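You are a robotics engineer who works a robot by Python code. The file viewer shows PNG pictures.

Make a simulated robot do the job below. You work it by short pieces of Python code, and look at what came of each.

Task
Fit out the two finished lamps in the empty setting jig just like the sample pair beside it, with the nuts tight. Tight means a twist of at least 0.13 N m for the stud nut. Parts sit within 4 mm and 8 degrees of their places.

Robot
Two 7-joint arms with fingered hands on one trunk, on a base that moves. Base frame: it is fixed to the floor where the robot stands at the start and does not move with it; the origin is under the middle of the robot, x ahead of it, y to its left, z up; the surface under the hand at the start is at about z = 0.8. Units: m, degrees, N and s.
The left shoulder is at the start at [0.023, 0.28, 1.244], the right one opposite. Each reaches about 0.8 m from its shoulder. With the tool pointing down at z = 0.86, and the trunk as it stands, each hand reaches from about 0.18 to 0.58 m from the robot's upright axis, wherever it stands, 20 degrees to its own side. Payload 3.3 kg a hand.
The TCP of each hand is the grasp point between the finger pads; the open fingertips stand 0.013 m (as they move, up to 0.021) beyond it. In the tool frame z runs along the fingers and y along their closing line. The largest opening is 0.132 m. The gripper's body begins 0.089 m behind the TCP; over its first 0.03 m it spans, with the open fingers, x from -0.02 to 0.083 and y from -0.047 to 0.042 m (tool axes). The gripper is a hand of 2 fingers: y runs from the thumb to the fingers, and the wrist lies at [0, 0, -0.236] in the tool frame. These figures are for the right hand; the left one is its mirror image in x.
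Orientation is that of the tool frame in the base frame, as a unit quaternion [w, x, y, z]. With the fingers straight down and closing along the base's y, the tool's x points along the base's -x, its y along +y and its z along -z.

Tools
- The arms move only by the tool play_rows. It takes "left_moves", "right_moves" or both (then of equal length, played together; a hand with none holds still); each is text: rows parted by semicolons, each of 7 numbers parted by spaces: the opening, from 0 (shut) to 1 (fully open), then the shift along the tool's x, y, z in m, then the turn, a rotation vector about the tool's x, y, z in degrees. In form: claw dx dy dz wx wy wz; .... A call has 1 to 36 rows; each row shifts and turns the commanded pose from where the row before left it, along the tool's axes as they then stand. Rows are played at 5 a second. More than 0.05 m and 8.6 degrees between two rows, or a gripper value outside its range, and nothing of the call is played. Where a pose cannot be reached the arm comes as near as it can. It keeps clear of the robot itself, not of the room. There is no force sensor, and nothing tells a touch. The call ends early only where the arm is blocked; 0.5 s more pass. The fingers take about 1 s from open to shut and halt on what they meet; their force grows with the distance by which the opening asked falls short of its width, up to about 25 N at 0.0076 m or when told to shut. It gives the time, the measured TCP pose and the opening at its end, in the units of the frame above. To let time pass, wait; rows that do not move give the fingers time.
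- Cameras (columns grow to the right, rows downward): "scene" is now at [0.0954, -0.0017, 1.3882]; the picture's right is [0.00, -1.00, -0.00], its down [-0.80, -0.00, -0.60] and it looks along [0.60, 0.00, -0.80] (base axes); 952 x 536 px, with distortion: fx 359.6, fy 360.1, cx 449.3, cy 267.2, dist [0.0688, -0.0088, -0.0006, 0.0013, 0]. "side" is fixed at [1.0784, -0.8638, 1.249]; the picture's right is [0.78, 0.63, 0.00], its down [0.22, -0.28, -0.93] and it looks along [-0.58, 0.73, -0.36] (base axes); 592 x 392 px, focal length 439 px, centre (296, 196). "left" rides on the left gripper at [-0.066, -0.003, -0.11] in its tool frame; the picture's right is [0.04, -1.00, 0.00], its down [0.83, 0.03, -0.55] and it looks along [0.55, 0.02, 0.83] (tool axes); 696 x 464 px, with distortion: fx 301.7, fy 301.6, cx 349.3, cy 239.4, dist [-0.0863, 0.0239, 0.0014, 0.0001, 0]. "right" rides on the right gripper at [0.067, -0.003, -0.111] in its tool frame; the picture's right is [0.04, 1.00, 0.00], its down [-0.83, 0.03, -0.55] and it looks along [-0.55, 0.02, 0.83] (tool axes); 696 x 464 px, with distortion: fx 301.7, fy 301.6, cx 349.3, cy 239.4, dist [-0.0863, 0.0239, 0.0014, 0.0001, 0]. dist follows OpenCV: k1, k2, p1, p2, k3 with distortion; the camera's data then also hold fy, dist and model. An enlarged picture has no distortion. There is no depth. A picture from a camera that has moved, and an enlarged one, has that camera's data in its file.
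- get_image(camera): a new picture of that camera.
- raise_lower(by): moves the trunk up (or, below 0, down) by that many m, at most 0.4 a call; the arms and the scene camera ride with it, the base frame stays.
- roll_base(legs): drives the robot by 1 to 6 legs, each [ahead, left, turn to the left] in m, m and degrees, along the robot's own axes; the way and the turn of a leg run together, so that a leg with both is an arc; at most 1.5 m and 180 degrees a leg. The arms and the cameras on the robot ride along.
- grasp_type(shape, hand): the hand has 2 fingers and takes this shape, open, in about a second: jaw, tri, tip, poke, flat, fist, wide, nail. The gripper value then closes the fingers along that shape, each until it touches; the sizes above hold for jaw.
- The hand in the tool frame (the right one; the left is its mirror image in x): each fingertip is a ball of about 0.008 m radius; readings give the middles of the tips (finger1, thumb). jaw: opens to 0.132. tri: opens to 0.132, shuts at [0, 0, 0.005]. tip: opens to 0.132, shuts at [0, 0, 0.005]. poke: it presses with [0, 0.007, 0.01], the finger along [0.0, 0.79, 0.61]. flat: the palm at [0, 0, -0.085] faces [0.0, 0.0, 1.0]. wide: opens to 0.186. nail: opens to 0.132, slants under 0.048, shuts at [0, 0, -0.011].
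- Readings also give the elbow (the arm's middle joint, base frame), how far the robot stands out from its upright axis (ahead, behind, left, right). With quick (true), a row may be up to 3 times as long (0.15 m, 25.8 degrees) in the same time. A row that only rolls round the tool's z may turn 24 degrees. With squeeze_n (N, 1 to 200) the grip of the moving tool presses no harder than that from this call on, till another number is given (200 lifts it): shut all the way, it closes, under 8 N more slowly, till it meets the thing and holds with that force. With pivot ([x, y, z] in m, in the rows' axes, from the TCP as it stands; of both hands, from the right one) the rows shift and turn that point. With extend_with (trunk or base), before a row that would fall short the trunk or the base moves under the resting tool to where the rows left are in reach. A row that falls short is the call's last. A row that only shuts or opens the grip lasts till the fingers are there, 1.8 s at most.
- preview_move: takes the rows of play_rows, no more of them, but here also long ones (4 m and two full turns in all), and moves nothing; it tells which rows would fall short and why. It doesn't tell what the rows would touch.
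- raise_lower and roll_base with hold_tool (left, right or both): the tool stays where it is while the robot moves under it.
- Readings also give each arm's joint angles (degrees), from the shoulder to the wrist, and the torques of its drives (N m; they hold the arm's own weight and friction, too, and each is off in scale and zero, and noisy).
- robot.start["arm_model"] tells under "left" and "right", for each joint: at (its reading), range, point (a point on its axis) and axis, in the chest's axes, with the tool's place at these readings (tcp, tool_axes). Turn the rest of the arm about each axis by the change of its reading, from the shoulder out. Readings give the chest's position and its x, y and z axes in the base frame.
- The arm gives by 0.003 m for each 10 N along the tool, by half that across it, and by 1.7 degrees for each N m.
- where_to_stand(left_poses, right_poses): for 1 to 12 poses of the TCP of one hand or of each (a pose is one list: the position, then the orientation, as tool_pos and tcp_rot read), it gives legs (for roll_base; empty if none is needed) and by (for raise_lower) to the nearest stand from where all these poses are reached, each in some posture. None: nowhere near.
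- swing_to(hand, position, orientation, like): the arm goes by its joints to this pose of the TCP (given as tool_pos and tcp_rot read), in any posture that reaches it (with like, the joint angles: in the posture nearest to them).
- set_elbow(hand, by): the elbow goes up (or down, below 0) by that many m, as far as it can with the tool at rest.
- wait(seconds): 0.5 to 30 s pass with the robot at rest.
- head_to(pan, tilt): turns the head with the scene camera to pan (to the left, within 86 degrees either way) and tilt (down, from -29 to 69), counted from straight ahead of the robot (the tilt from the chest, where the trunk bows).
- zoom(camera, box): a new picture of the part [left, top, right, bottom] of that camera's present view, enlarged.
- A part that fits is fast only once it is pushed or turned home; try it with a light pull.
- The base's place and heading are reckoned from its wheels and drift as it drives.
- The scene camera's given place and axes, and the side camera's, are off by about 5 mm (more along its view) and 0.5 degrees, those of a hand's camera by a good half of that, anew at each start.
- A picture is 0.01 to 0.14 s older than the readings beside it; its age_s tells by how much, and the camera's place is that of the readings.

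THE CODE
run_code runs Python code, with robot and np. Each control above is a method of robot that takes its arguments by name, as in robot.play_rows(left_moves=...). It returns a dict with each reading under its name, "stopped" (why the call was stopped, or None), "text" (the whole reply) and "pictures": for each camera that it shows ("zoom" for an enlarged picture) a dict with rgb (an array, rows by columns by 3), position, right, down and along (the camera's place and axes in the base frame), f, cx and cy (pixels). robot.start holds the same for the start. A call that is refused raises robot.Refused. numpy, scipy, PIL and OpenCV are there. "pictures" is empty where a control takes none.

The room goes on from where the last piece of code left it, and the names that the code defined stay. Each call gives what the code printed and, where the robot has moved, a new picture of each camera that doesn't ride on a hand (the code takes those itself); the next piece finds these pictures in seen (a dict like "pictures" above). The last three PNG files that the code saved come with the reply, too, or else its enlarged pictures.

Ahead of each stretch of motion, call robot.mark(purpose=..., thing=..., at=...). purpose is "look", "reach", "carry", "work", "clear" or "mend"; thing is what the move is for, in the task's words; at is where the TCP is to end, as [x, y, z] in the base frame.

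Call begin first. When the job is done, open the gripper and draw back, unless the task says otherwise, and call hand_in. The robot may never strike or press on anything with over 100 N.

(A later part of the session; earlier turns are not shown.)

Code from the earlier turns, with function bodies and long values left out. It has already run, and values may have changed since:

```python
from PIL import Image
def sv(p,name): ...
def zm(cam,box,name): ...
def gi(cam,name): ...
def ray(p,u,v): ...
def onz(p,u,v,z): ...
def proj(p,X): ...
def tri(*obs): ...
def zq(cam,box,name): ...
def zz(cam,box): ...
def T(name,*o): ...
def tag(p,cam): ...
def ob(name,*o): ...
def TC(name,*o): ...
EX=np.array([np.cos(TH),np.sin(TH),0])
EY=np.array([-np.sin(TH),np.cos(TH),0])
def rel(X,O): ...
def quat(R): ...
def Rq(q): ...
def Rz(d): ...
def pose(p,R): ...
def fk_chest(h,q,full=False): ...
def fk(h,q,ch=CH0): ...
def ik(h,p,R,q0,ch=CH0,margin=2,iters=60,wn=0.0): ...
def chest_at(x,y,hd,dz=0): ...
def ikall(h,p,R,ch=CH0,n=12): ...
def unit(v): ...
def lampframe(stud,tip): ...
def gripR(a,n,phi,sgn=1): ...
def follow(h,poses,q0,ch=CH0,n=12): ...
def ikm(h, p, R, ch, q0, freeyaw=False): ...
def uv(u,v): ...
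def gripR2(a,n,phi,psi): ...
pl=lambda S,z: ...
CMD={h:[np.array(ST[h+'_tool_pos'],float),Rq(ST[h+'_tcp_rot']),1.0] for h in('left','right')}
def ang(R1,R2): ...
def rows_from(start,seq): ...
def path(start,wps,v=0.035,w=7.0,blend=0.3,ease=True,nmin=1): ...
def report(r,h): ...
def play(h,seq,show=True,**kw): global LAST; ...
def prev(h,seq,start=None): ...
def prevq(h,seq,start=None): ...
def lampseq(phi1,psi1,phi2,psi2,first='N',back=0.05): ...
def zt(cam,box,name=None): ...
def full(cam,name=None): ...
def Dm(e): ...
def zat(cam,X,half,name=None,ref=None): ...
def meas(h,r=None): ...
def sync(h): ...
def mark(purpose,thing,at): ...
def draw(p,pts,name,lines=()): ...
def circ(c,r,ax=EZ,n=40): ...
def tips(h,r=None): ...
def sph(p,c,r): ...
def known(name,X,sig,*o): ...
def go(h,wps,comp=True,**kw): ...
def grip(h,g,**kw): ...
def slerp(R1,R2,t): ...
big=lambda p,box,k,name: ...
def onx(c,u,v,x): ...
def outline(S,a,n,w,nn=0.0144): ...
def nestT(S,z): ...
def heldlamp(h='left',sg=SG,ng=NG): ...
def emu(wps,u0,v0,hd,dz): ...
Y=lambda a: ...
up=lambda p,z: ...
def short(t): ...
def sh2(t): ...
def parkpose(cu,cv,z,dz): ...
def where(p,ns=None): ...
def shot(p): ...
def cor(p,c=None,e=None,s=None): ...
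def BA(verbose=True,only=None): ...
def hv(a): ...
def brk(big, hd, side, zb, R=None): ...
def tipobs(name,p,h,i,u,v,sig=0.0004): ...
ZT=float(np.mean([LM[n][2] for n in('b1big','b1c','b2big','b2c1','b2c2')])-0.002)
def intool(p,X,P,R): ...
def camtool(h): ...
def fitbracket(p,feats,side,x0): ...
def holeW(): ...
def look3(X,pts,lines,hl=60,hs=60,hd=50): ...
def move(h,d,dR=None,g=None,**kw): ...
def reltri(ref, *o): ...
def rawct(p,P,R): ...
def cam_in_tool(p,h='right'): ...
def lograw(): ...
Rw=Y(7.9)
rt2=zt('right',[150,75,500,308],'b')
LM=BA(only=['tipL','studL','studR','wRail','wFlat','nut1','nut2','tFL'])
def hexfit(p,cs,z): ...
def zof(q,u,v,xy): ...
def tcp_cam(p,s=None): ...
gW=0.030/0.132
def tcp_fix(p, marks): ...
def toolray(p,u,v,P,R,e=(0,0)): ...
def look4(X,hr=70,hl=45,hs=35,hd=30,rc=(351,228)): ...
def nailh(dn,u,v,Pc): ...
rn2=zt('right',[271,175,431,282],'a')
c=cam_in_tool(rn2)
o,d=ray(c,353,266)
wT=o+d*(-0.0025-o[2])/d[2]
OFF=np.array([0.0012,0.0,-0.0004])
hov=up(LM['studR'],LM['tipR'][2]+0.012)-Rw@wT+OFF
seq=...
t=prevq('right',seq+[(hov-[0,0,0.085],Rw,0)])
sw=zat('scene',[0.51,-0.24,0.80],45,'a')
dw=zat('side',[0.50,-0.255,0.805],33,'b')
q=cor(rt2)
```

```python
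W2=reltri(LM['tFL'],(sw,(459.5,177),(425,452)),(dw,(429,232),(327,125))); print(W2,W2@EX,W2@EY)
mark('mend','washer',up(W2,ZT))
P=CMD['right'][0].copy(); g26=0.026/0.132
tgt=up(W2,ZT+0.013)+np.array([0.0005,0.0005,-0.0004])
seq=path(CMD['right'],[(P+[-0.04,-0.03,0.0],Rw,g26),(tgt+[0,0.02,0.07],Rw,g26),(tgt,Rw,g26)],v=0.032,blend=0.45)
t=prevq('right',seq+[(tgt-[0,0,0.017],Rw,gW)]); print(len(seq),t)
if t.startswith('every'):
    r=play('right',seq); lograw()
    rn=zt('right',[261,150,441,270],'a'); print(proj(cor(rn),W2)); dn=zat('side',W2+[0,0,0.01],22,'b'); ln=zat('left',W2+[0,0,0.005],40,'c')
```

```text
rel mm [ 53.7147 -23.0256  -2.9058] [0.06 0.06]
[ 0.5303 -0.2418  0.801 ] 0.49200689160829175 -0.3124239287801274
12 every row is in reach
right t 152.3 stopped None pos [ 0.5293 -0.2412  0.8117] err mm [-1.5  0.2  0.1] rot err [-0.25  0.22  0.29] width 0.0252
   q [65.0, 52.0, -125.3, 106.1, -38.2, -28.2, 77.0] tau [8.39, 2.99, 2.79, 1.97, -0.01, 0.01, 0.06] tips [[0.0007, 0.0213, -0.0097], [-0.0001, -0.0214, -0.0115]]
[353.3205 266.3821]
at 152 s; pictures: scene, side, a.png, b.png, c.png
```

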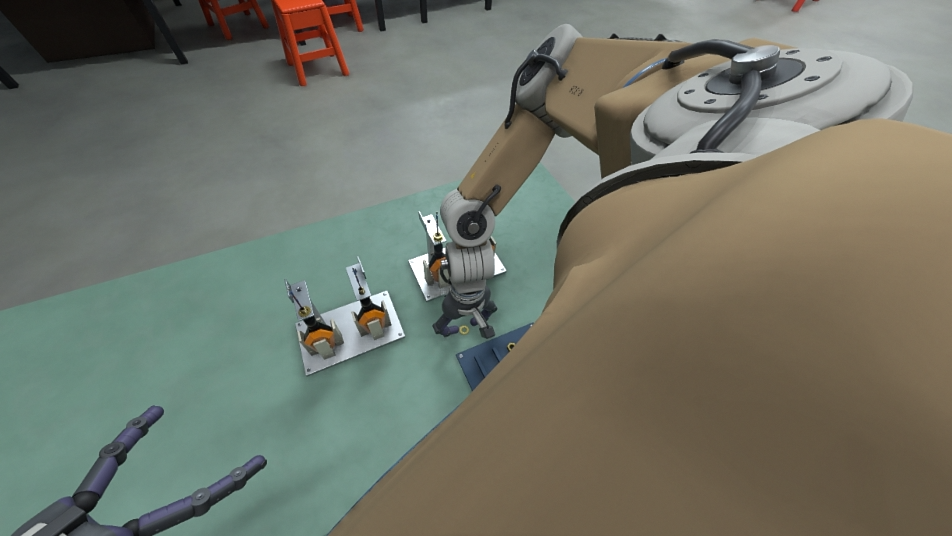

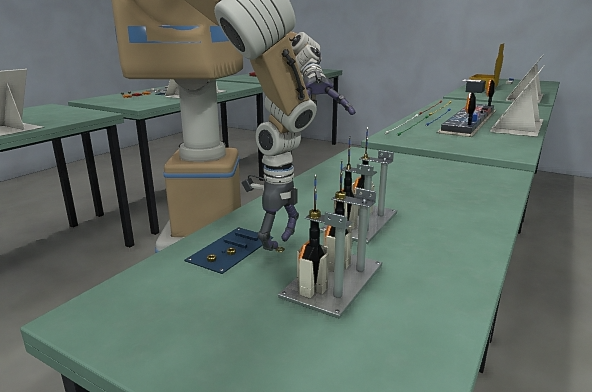

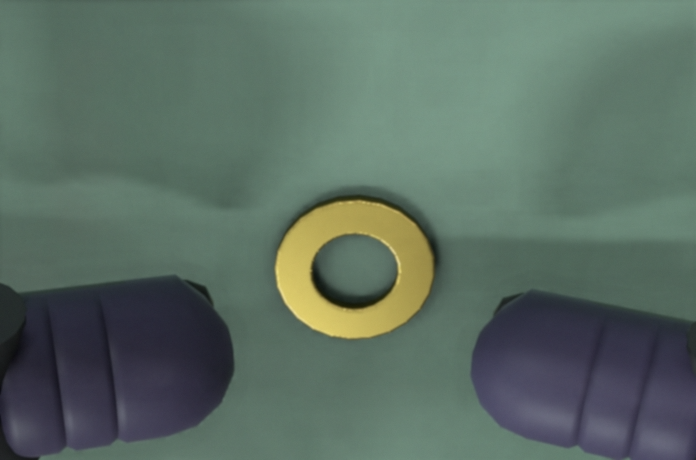

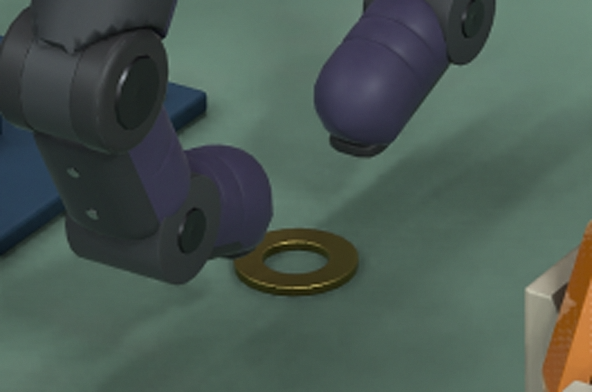

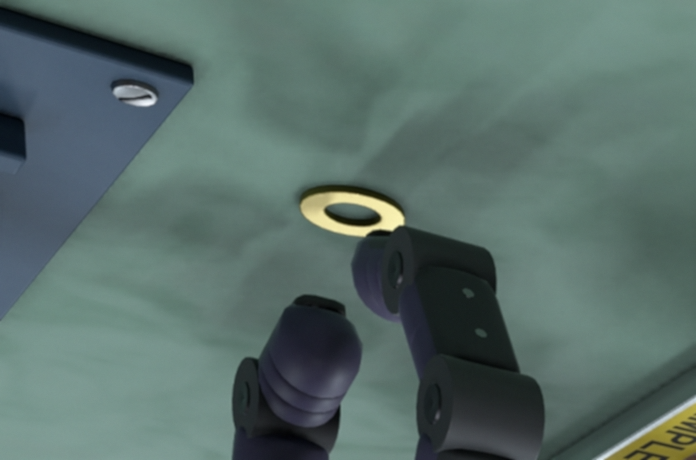

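```python
Pc,Rc,t=tcp_fix(rn,[(W2,(355.5,270))]); print('tcp',Pc,t*1000,'washer in tool',Rc.T@(W2-Pc)*1000)
Nf=reltri(W2,(dn,(357,153),(297,258)),(ln,(382,233),(352,213))); print('finger nail',rel(Nf,W2),'in tool',Rc.T@(Nf-Pc)*1000)
e=proj(cor(ln),W2)-np.array([352,213]); o,d=ray(cor(ln),320+e[0],297+e[1])
for z in (Nf[2]-0.001,Nf[2],Nf[2]+0.001): print('thumb nail',rel(o+d*(z-o[2])/d[2],W2))
```

```text
tcp [ 0.53   -0.2419  0.8115] [-0.3212 -0.3238 -0.217 ] washer in tool [-0.3857  0.0484 10.5509]
rel mm [-3.2895 18.0904 10.5391] [0.56 0.56]
finger nail [-0.7719 18.3708 10.5391] in tool [ 0.3746 18.4187  0.01  ]
thumb nail [  1.0812 -22.1929   9.5391]
thumb nail [  0.1983 -19.8262  10.5391]
thumb nail [ -0.6846 -17.4596  11.5391]
at 152 s; pictures: none, as the robot has not moved
```

```python
d=0.0003*EX+0.0005*EY+np.array([0,0,-0.0151])
r=move('right',[d*[1,1,0.5],d],v=0.004); lograw()
r=grip('right',0,squeeze_n=6)
rn=zt('right',[271,175,431,282],'a'); dn=zat('side',W2+[0,0,0.004],18,'b'); ln=zat('left',W2+[0,0,0.003],30,'c')
```

```text
right t 153.7 stopped None pos [ 0.5303 -0.242   0.7975] err mm [-0.7 -1.2  1. ] rot err [-0.25  0.22  0.29] width 0.0251
   q [62.8, 50.6, -125.1, 102.7, -36.1, -27.4, 75.5] tau [8.59, 3.01, 2.62, 1.91, -0.04, 0.02, 0.04] tips [[-0.0001, 0.0212, -0.0113], [-0.0001, -0.0214, -0.0115]]
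right t 154.4 stopped None pos [ 0.5304 -0.242   0.7974] err mm [-0.6 -1.2  0.9] rot err [-0.25  0.22  0.29] width 0.0145
   q [62.8, 50.6, -125.1, 102.7, -36.1, -27.4, 75.5] tau [8.47, 2.77, 2.74, 1.9, 0.04, 0.05, 0.05] tips [[-0.0002, 0.0136, -0.0104], [0.0, -0.016, -0.0119]]
at 154 s; pictures: scene, side, a.png, b.png, c.png
```

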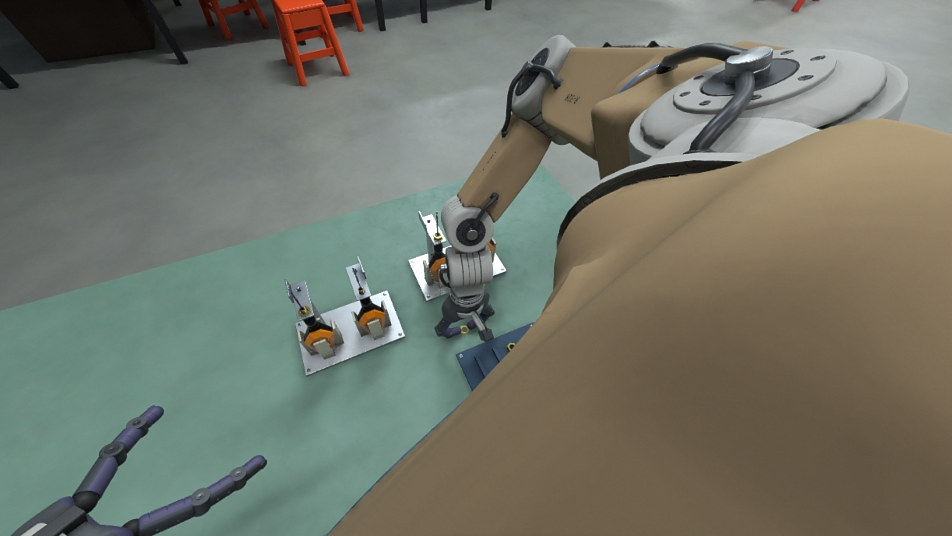

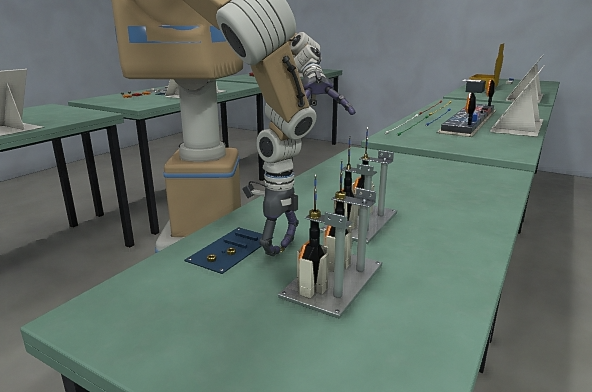

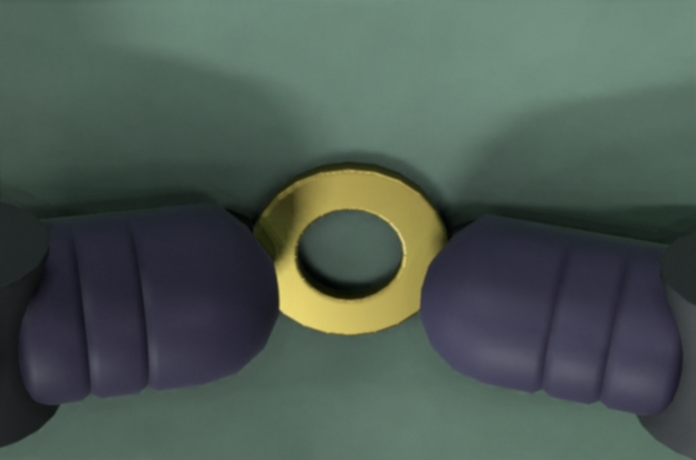

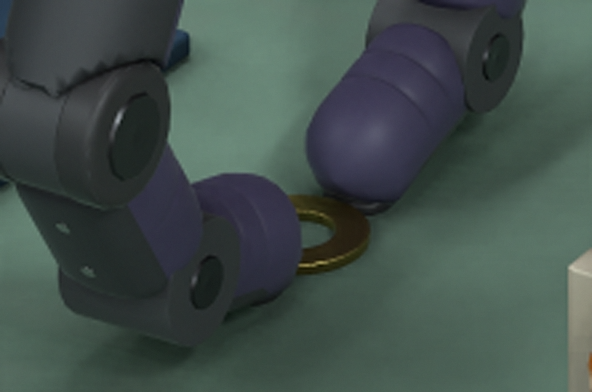

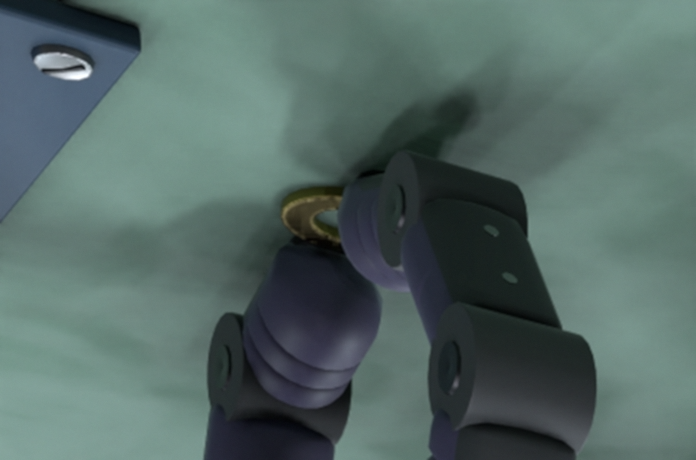

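```python
railp=np.array([*uv(0.417,-0.3094),0.811])
P=CMD['right'][0].copy()
c=cam_in_tool(rn); o,d=ray(c,351,254); wT=o+d*(-0.002-o[2])/d[2]; print(wT*1000)
tgt=up(railp,0.8150)-(Rw@wT)*[1,1,0]+np.array([0.0008,0.0006,0])
r=play('right',path(CMD['right'],[(up(P,0.817),Rw,0),(up(tgt,0.817),Rw,0),(tgt,Rw,0)],v=0.011,blend=0.35)); lograw()
rn2=zt('right',[271,175,431,282],'a'); dn=zat('side',railp+[0,0,0.004],18,'b'); ln=zat('left',railp+[0,0,0.003],30,'c')
```

```text
[-0.1427 -0.6281 -2.    ]
right t 157.1 stopped None pos [ 0.4538 -0.249   0.8155] err mm [-2.3 -1.1  0.5] rot err [-0.25  0.22  0.29] width 0.0106
   q [57.4, 50.2, -123.0, 117.1, -40.5, -42.5, 85.0] tau [6.53, 3.2, 2.1, 2.66, 0.07, 0.11, 0.0] tips [[-0.0002, 0.0133, -0.0102], [0.0, -0.016, -0.0119]]
at 157 s; pictures: scene, side, a.png, b.png, c.png
```

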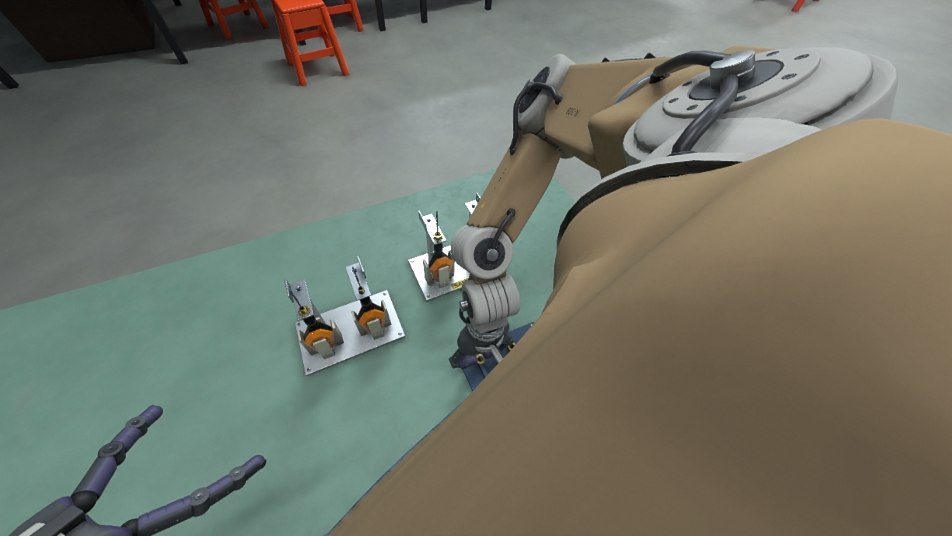

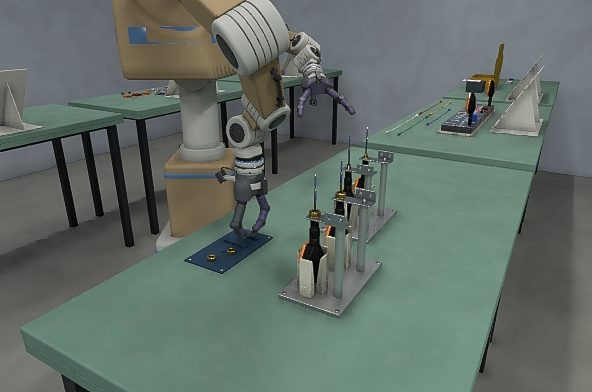

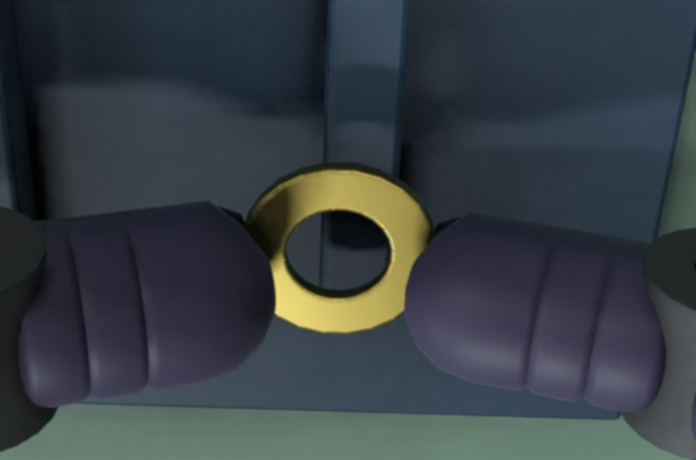

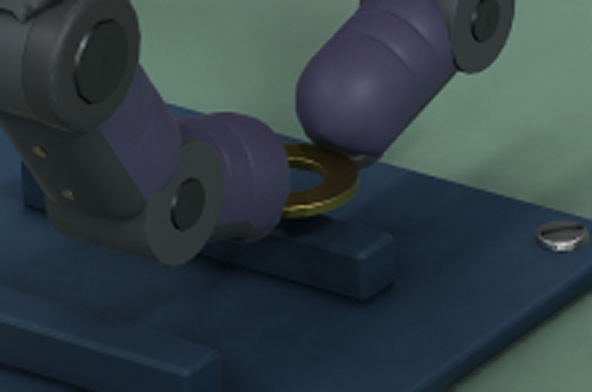

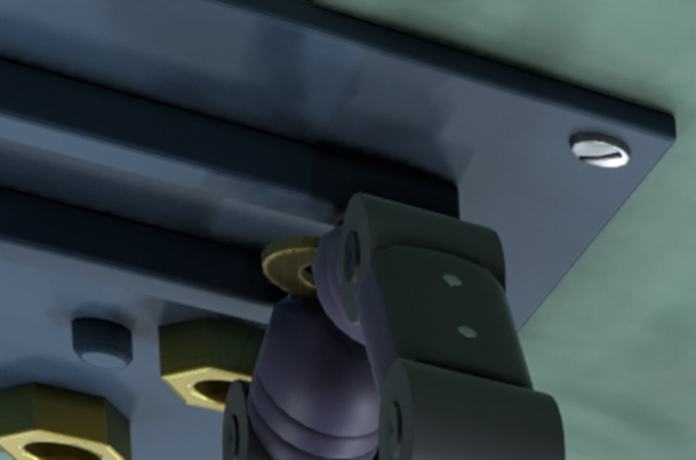

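```python
d=0.002*EY+np.array([0,0,-0.0060])
r=move('right',[d*[1,1,0.3],d],v=0.002); lograw()
rn2=zt('right',[271,175,431,282],'a'); dn=zat('side',railp+[0,0,0.002],18,'b'); ln=zat('left',railp+[0,0,0.002],30,'c')
```

```text
right t 158.6 stopped None pos [ 0.4544 -0.2463  0.8104] err mm [-1.5 -0.4  1.4] rot err [-0.25  0.22  0.29] width 0.0106
   q [56.7, 49.3, -122.8, 115.6, -39.9, -42.1, 84.5] tau [7.36, 2.3, 2.42, 3.03, -0.12, -0.05, 0.07] tips [[-0.0002, 0.0133, -0.0102], [0.0, -0.016, -0.0119]]
at 159 s; pictures: scene, side, a.png, b.png, c.png
```

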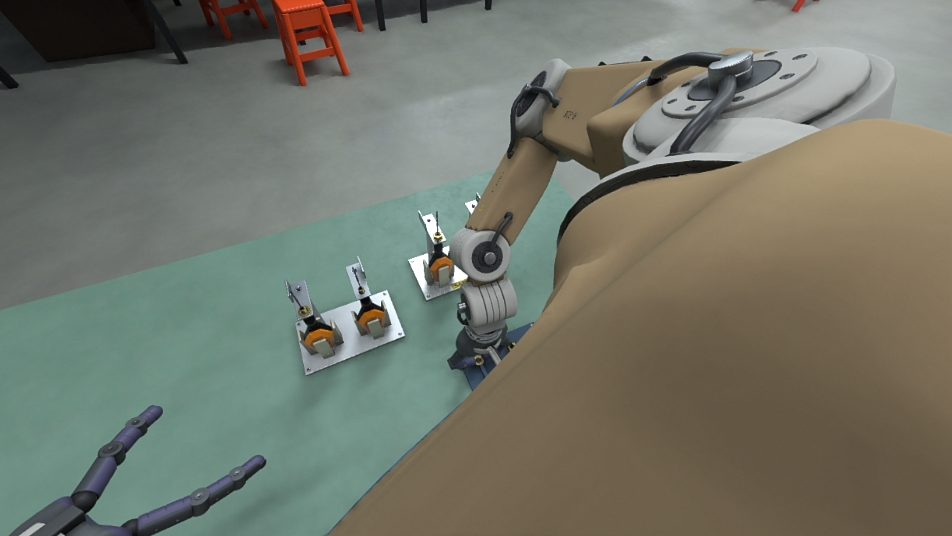

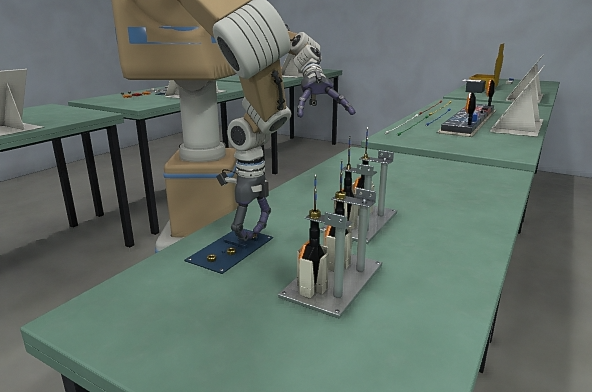

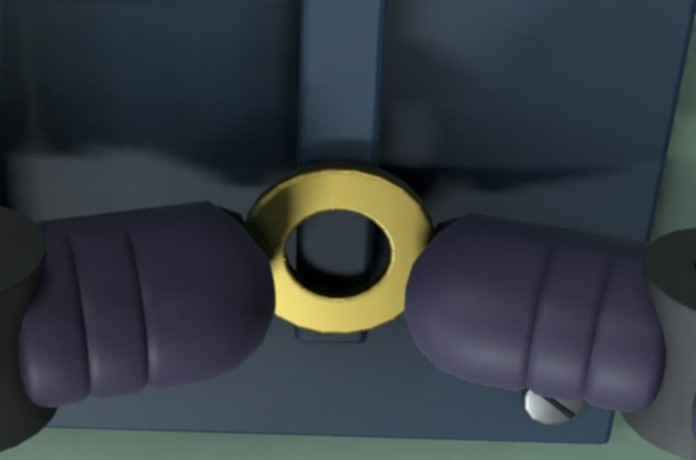

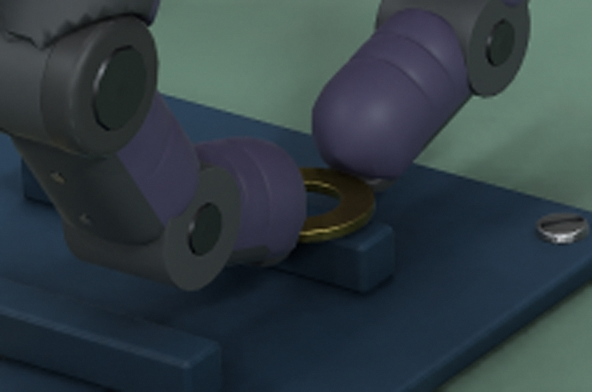

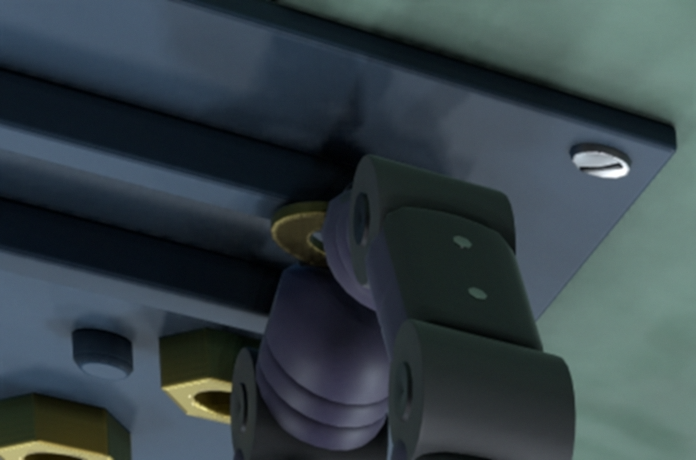

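```python
r=move('right',np.array([0,0,-0.0016]),v=0.002); lograw()
rn3=zt('right',[271,175,431,282]); dn=zat('side',railp+[0,0,0.002],18,'b')
Image.fromarray(np.hstack([rn2['rgb'][140:420,180:500],rn3['rgb'][140:420,180:500]])).resize((1280,560),Image.BICUBIC).save('a.png')
```

```text
right t 159.0 stopped None pos [ 0.4531 -0.2478  0.8087] err mm [-2.8 -1.9  1.3] rot err [-0.12  0.12  0.29] width 0.0107
   q [56.6, 49.3, -122.8, 115.4, -39.7, -42.1, 84.3] tau [5.9, 2.14, 1.84, 2.24, 0.03, 0.09, 0.02] tips [[-0.0002, 0.0133, -0.0102], [0.0, -0.016, -0.0119]]
at 159 s; pictures: scene, side, b.png, a.png
```

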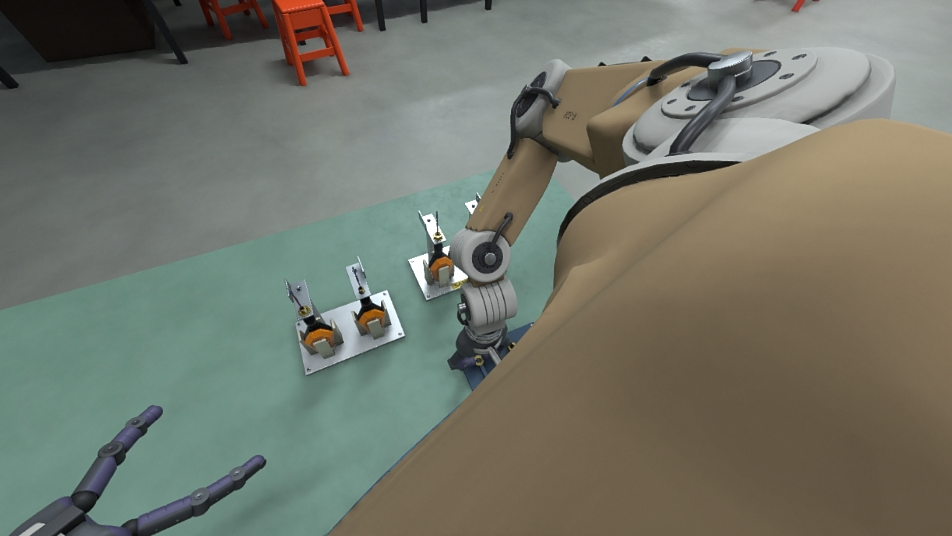

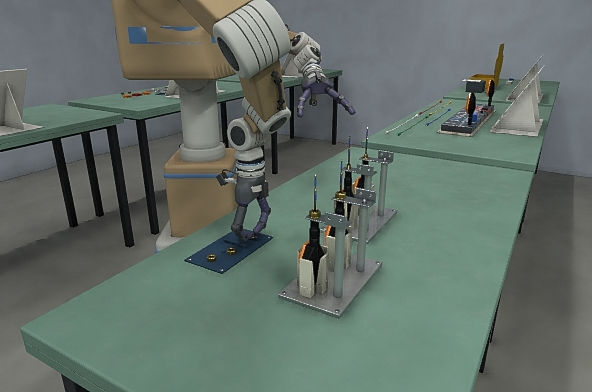

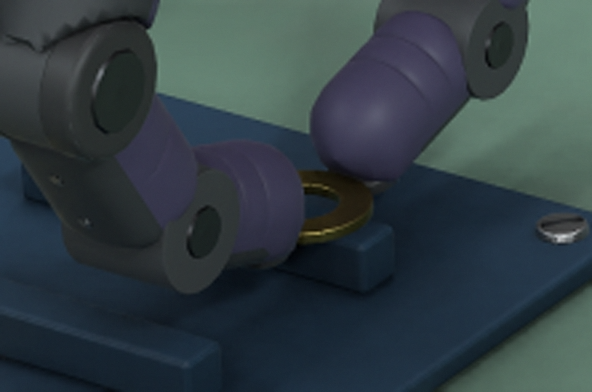

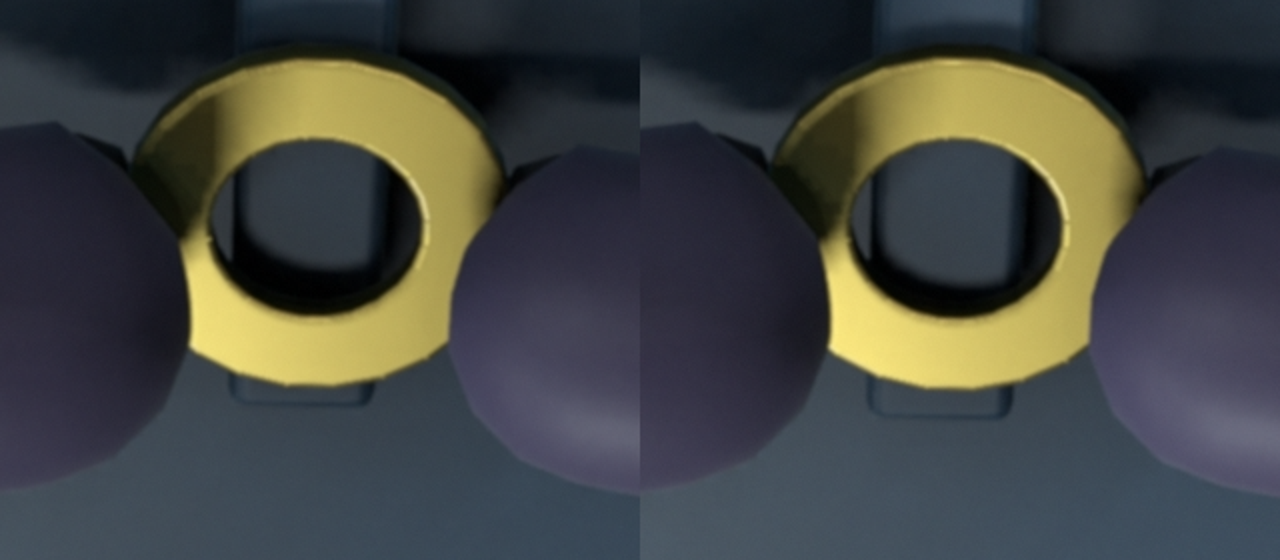

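```python
mark('carry','washer',up(LM['studR'],0.95))
c=cam_in_tool(rn3); o,d=ray(c,338.5,253); wT=o+d*(-0.002-o[2])/d[2]; print(wT*1000)
OFF=np.array([0.0016,0.0005,0.0])
hov=up(LM['studR'],LM['tipR'][2]+0.011)-Rw@wT+OFF
P=CMD['right'][0].copy()
seq=path(CMD['right'],[(P+[0,0,0.025],Rw,0),(np.array([0.53,-0.135,1.015]),Rw,0),(hov+[-0.018,-0.015,0.008],Rw,0),(hov,Rw,0)],v=0.024,blend=0.45)
t=prevq('right',seq); print(len(seq),t)
if t.startswith('every'):
    r=play('right',seq); lograw()
    ra,la,sa,da=look4(LM['tipR']+[0,0,0.002],hr=80,rc=(351,215))
    for p in(ra,la,sa,da): where(p,['tipR'])
```

```text
[-0.0707 -1.9025 -2.    ]
17 every row is in reach
right t 163.3 stopped None pos [ 0.5836 -0.0641  1.0315] err mm [-1.4 -1.7  0.9] rot err [-0.12  0.12  0.29] width 0.0107
   q [102.2, 32.2, -113.7, 105.1, -70.8, 5.4, 103.3] tau [13.26, -0.27, 5.05, -0.6, -0.03, 0.02, 0.06] tips [[-0.0002, 0.0133, -0.0102], [0.0, -0.016, -0.0119]]
{'tipR': (338, 224)}
{'tipR': (348, 216)}
{'tipR': (480, 279)}
{'tipR': (294, 205)}
at 163 s; pictures: scene, side, a.png, b.png, c.png
```

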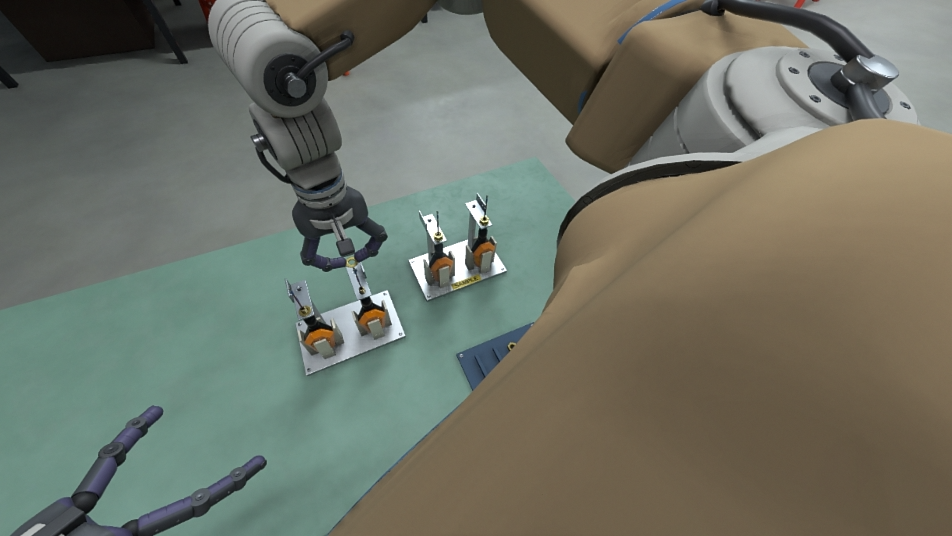

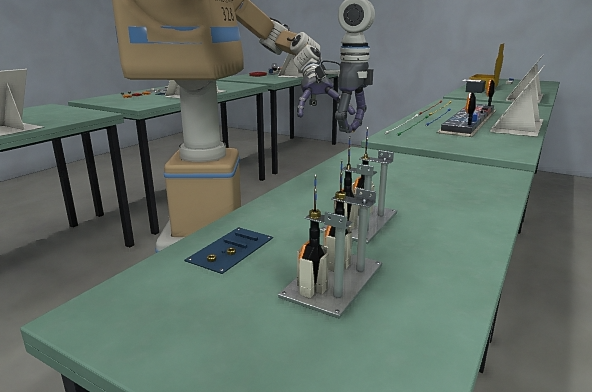

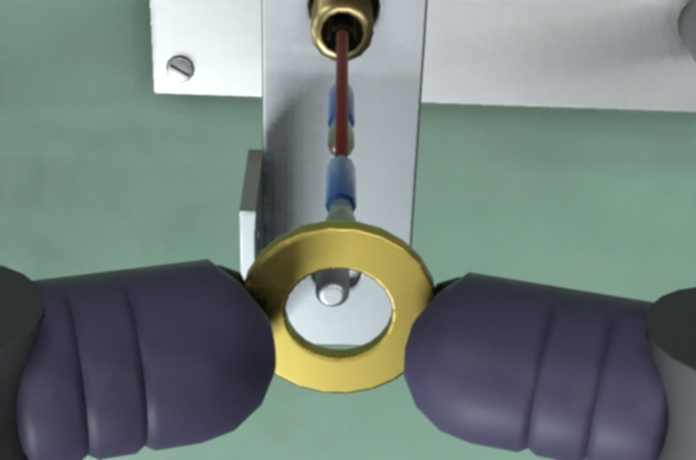

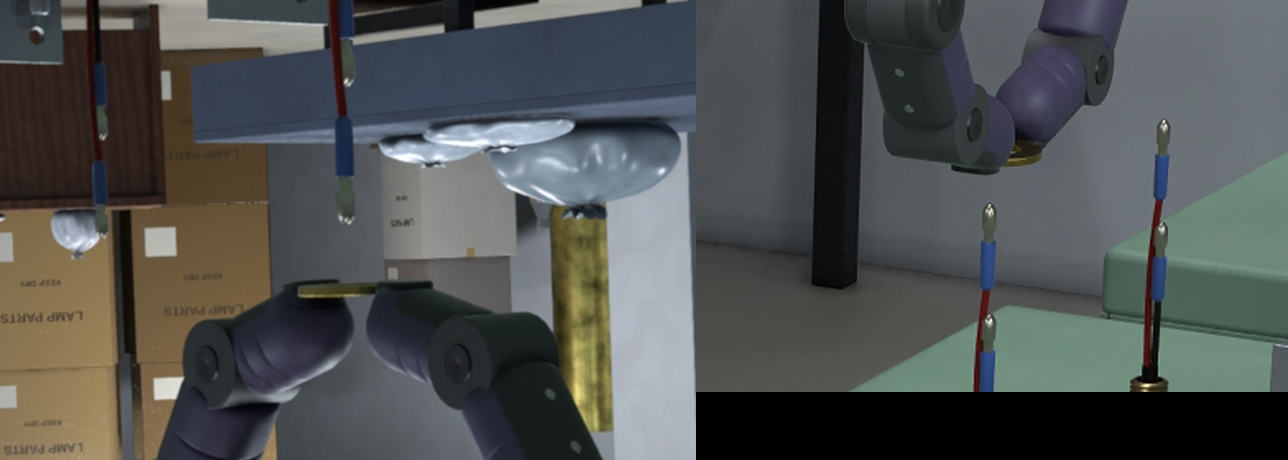

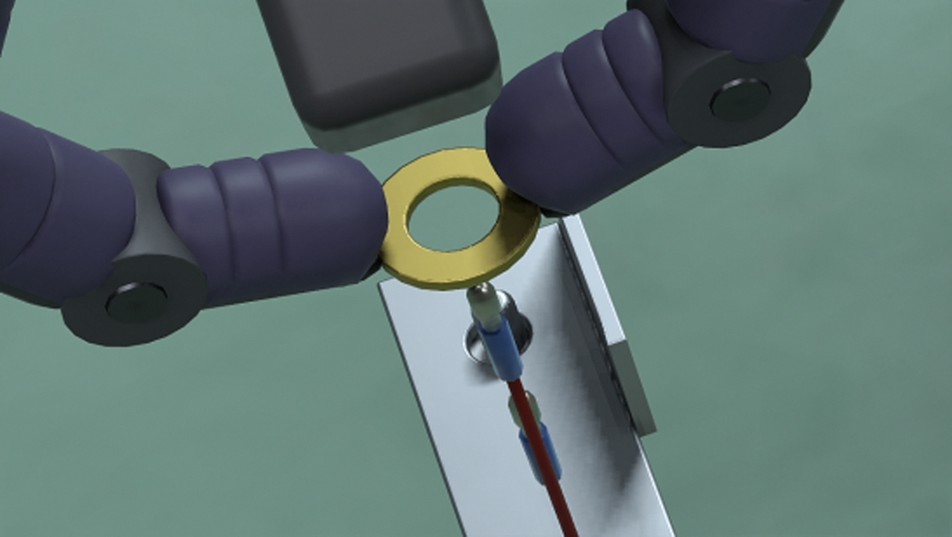

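```python
Wc=reltri(LM['tipR'],(sa,(453,215),(480,287)),(la,(351,297),(347,223)),(da,(304,152),(294,203)))
e=Wc-LM['studR']; print(e*1000)
d=np.array([-e[0],-e[1],-(e[2]-0.0048)])
r=move('right',[np.array([d[0],d[1],-0.006]),d],v=0.010); lograw()
ra,la,sa,da=look4(LM['studR']+[0,0,0.003],hr=70,rc=(351,220))
for p in(ra,la,sa,da): where(p,['studR'])
```

```text
rel mm [ 1.5875 -0.1888 12.6471] [0.41 1.07 1.  ]
[ 1.5955 -0.5159 77.6423]
right t 165.4 stopped None pos [ 0.5826 -0.0635  0.9576] err mm [-0.8 -1.6 -0.1] rot err [-0.25  0.22  0.29] width 0.0107
   q [91.7, 30.0, -116.5, 98.6, -64.4, -2.4, 99.3] tau [13.23, -0.35, 4.82, -0.07, 0.07, -0.04, 0.03] tips [[-0.0002, 0.0133, -0.0102], [0.0, -0.016, -0.0119]]
{'studR': (330, 282)}
{'studR': (345, 218)}
{'studR': (480, 278)}
{'studR': (293, 209)}
at 165 s; pictures: scene, side, a.png, b.png, c.png
```

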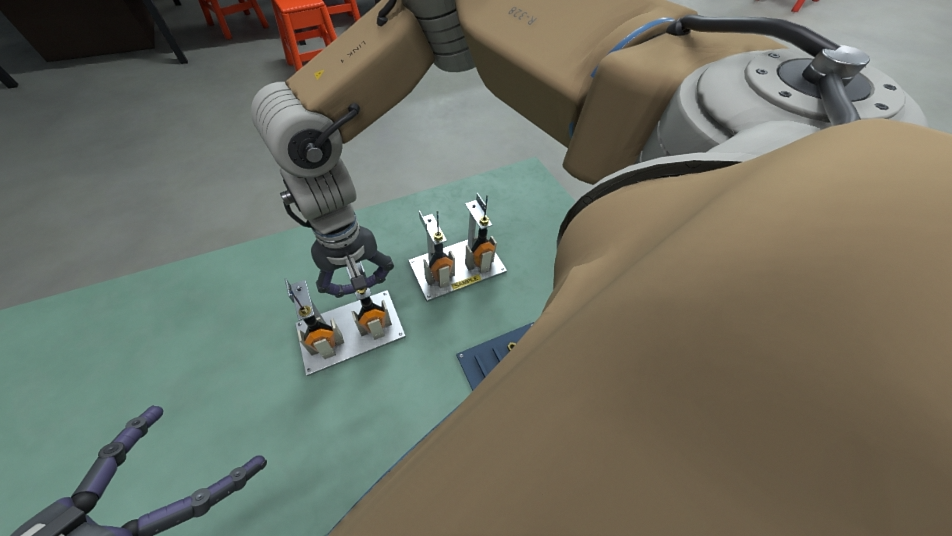

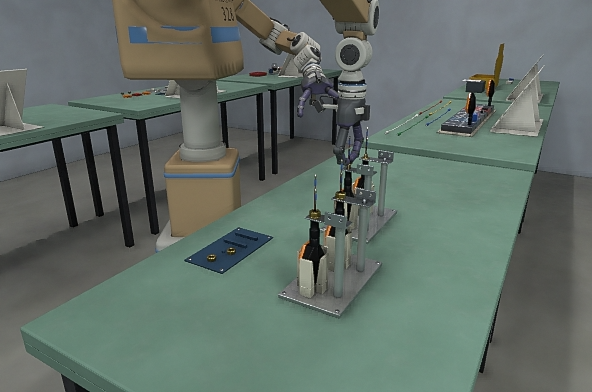

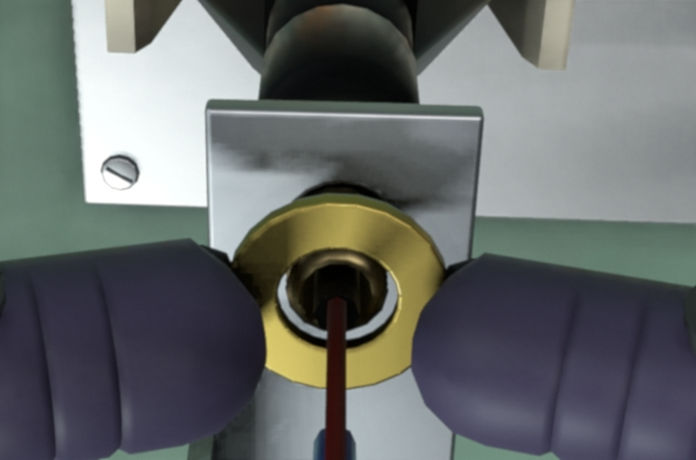

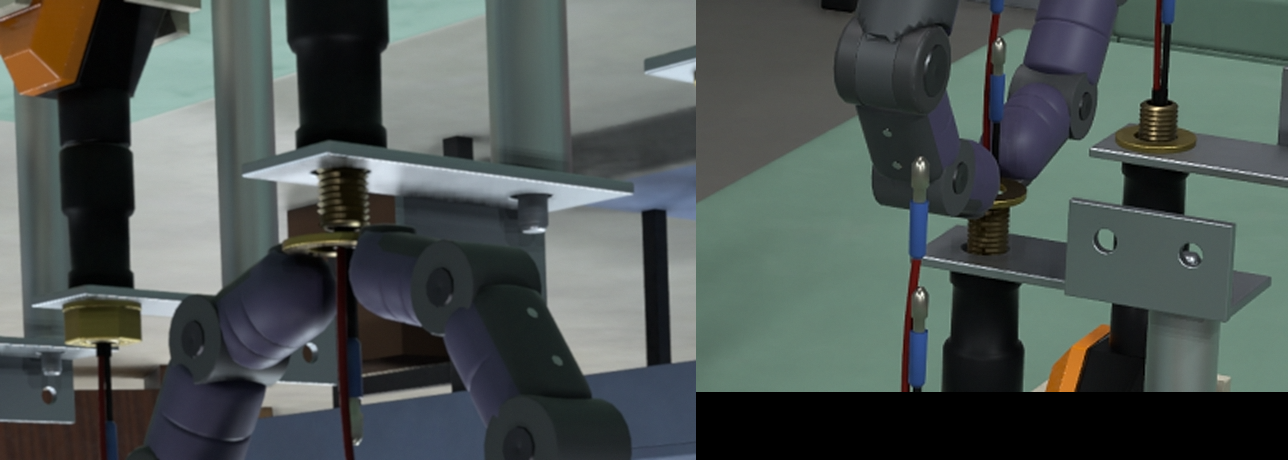

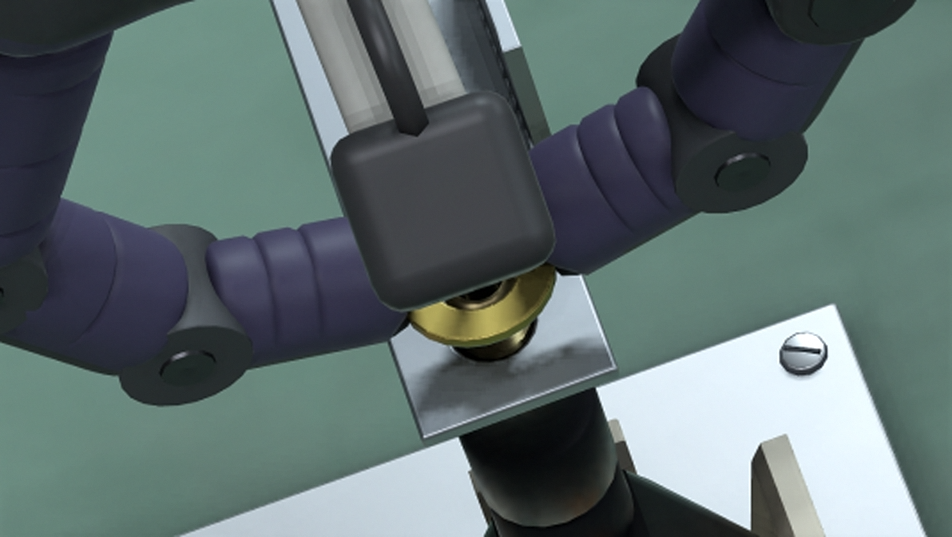

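```python
Wc=reltri(LM['studR'],(ra,(337,298),(337,288)),(la,(335,246),(344,226)),(da,(288,192),(293,209)))
e=Wc-LM['studR']
r=move('right',[np.array([-e[0],-e[1],-0.001]),np.array([-e[0],-e[1],-e[2]-0.0055])],v=0.002); lograw()
ra,la,sa,da=look4(LM['studR']+[0,0,0.0],hr=70,rc=(351,220))
```

```text
rel mm [-1.5101 -0.412   3.8435] [0.26 0.46 0.21]
right t 167.0 stopped None pos [ 0.5833 -0.0622  0.9486] err mm [-1.7 -0.7  0.2] rot err [-0.12  0.12  0.29] width 0.0107
   q [90.4, 29.5, -116.8, 97.0, -63.5, -3.0, 98.4] tau [13.07, -0.61, 4.8, -0.16, 0.12, 0.02, 0.04] tips [[-0.0002, 0.0133, -0.0102], [0.0, -0.016, -0.0119]]
at 167 s; pictures: scene, side, a.png, b.png, c.png
```

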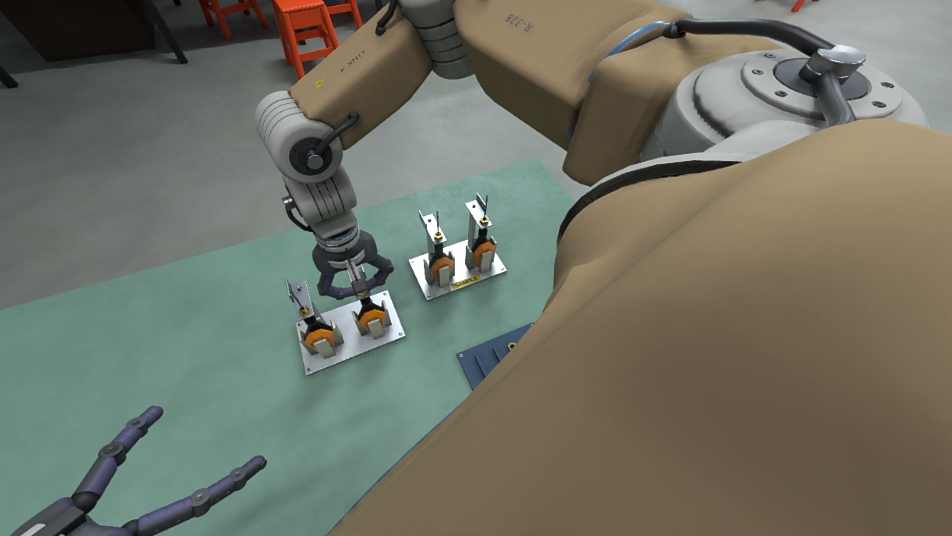

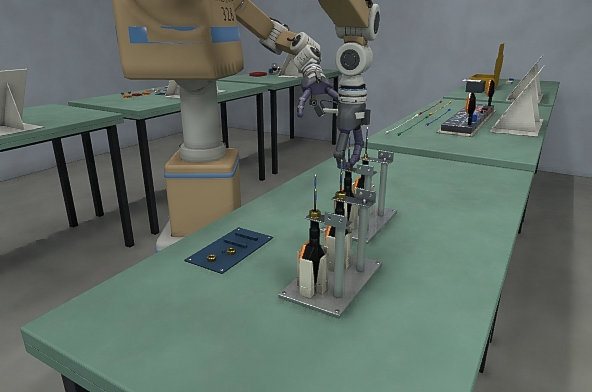

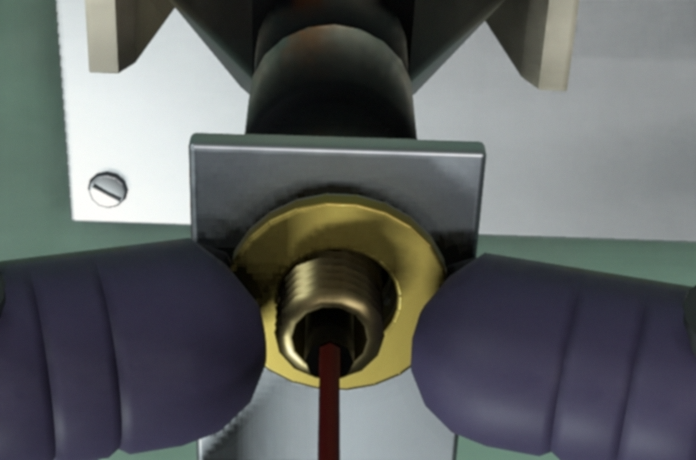

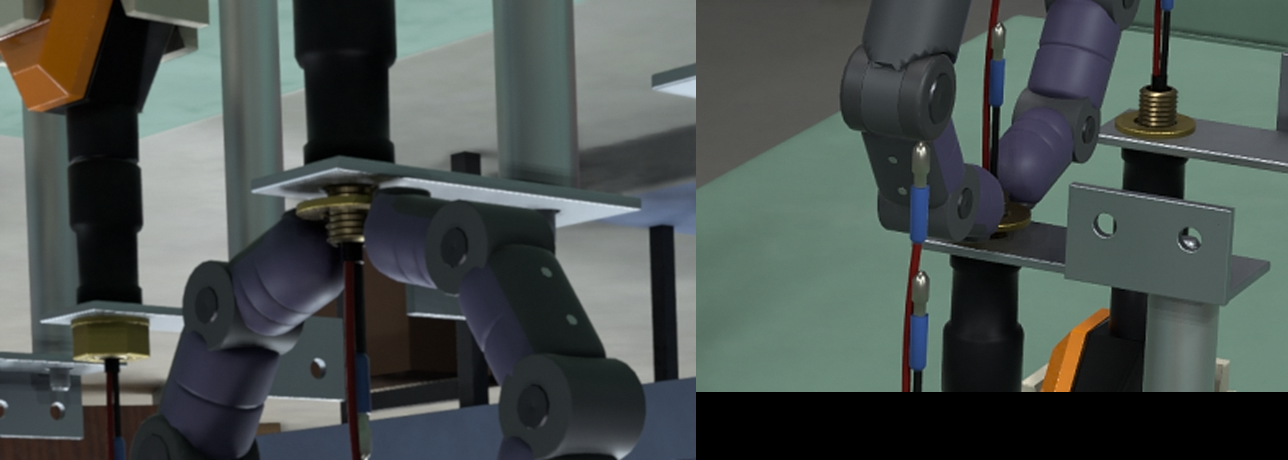

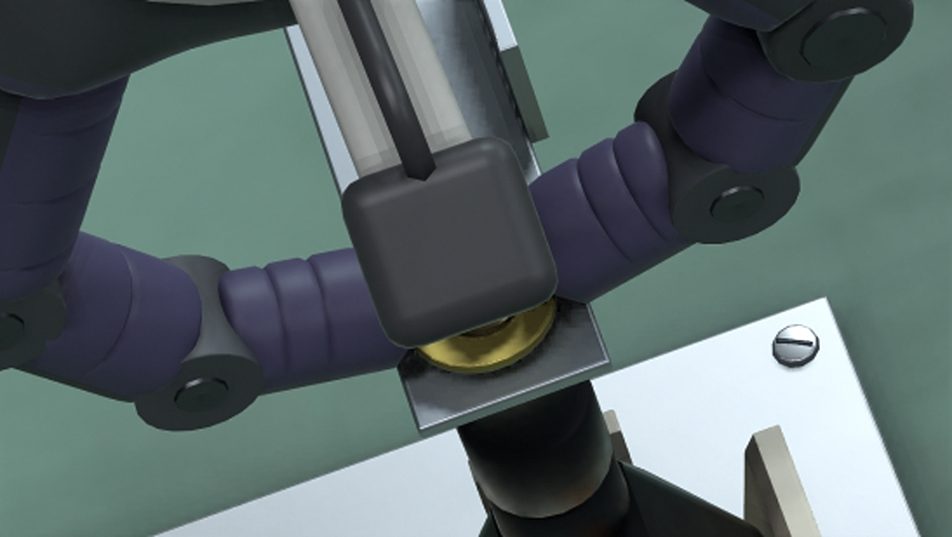

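```python
import inspect
P=CMD['right'][0].copy()
mark('clear','washer',P+[-.055,-.01,.035])
r=grip('right',gW)
a,b,c,d=look4(LM['studR']+[0,0,-0.006],70,rc=(351,220))
```

```text
right t 168.2 stopped None pos [ 0.5832 -0.0621  0.9486] err mm [-1.8 -0.6  0.2] rot err [-0.12  0.12  0.29] width 0.0289
   q [90.4, 29.5, -116.8, 97.0, -63.5, -3.0, 98.4] tau [13.52, -0.21, 4.77, -0.18, -0.02, 0.03, 0.05] tips [[-0.0006, 0.0232, -0.0105], [-0.0003, -0.0237, -0.0112]]
at 168 s; pictures: scene, side, a.png, b.png, c.png
```

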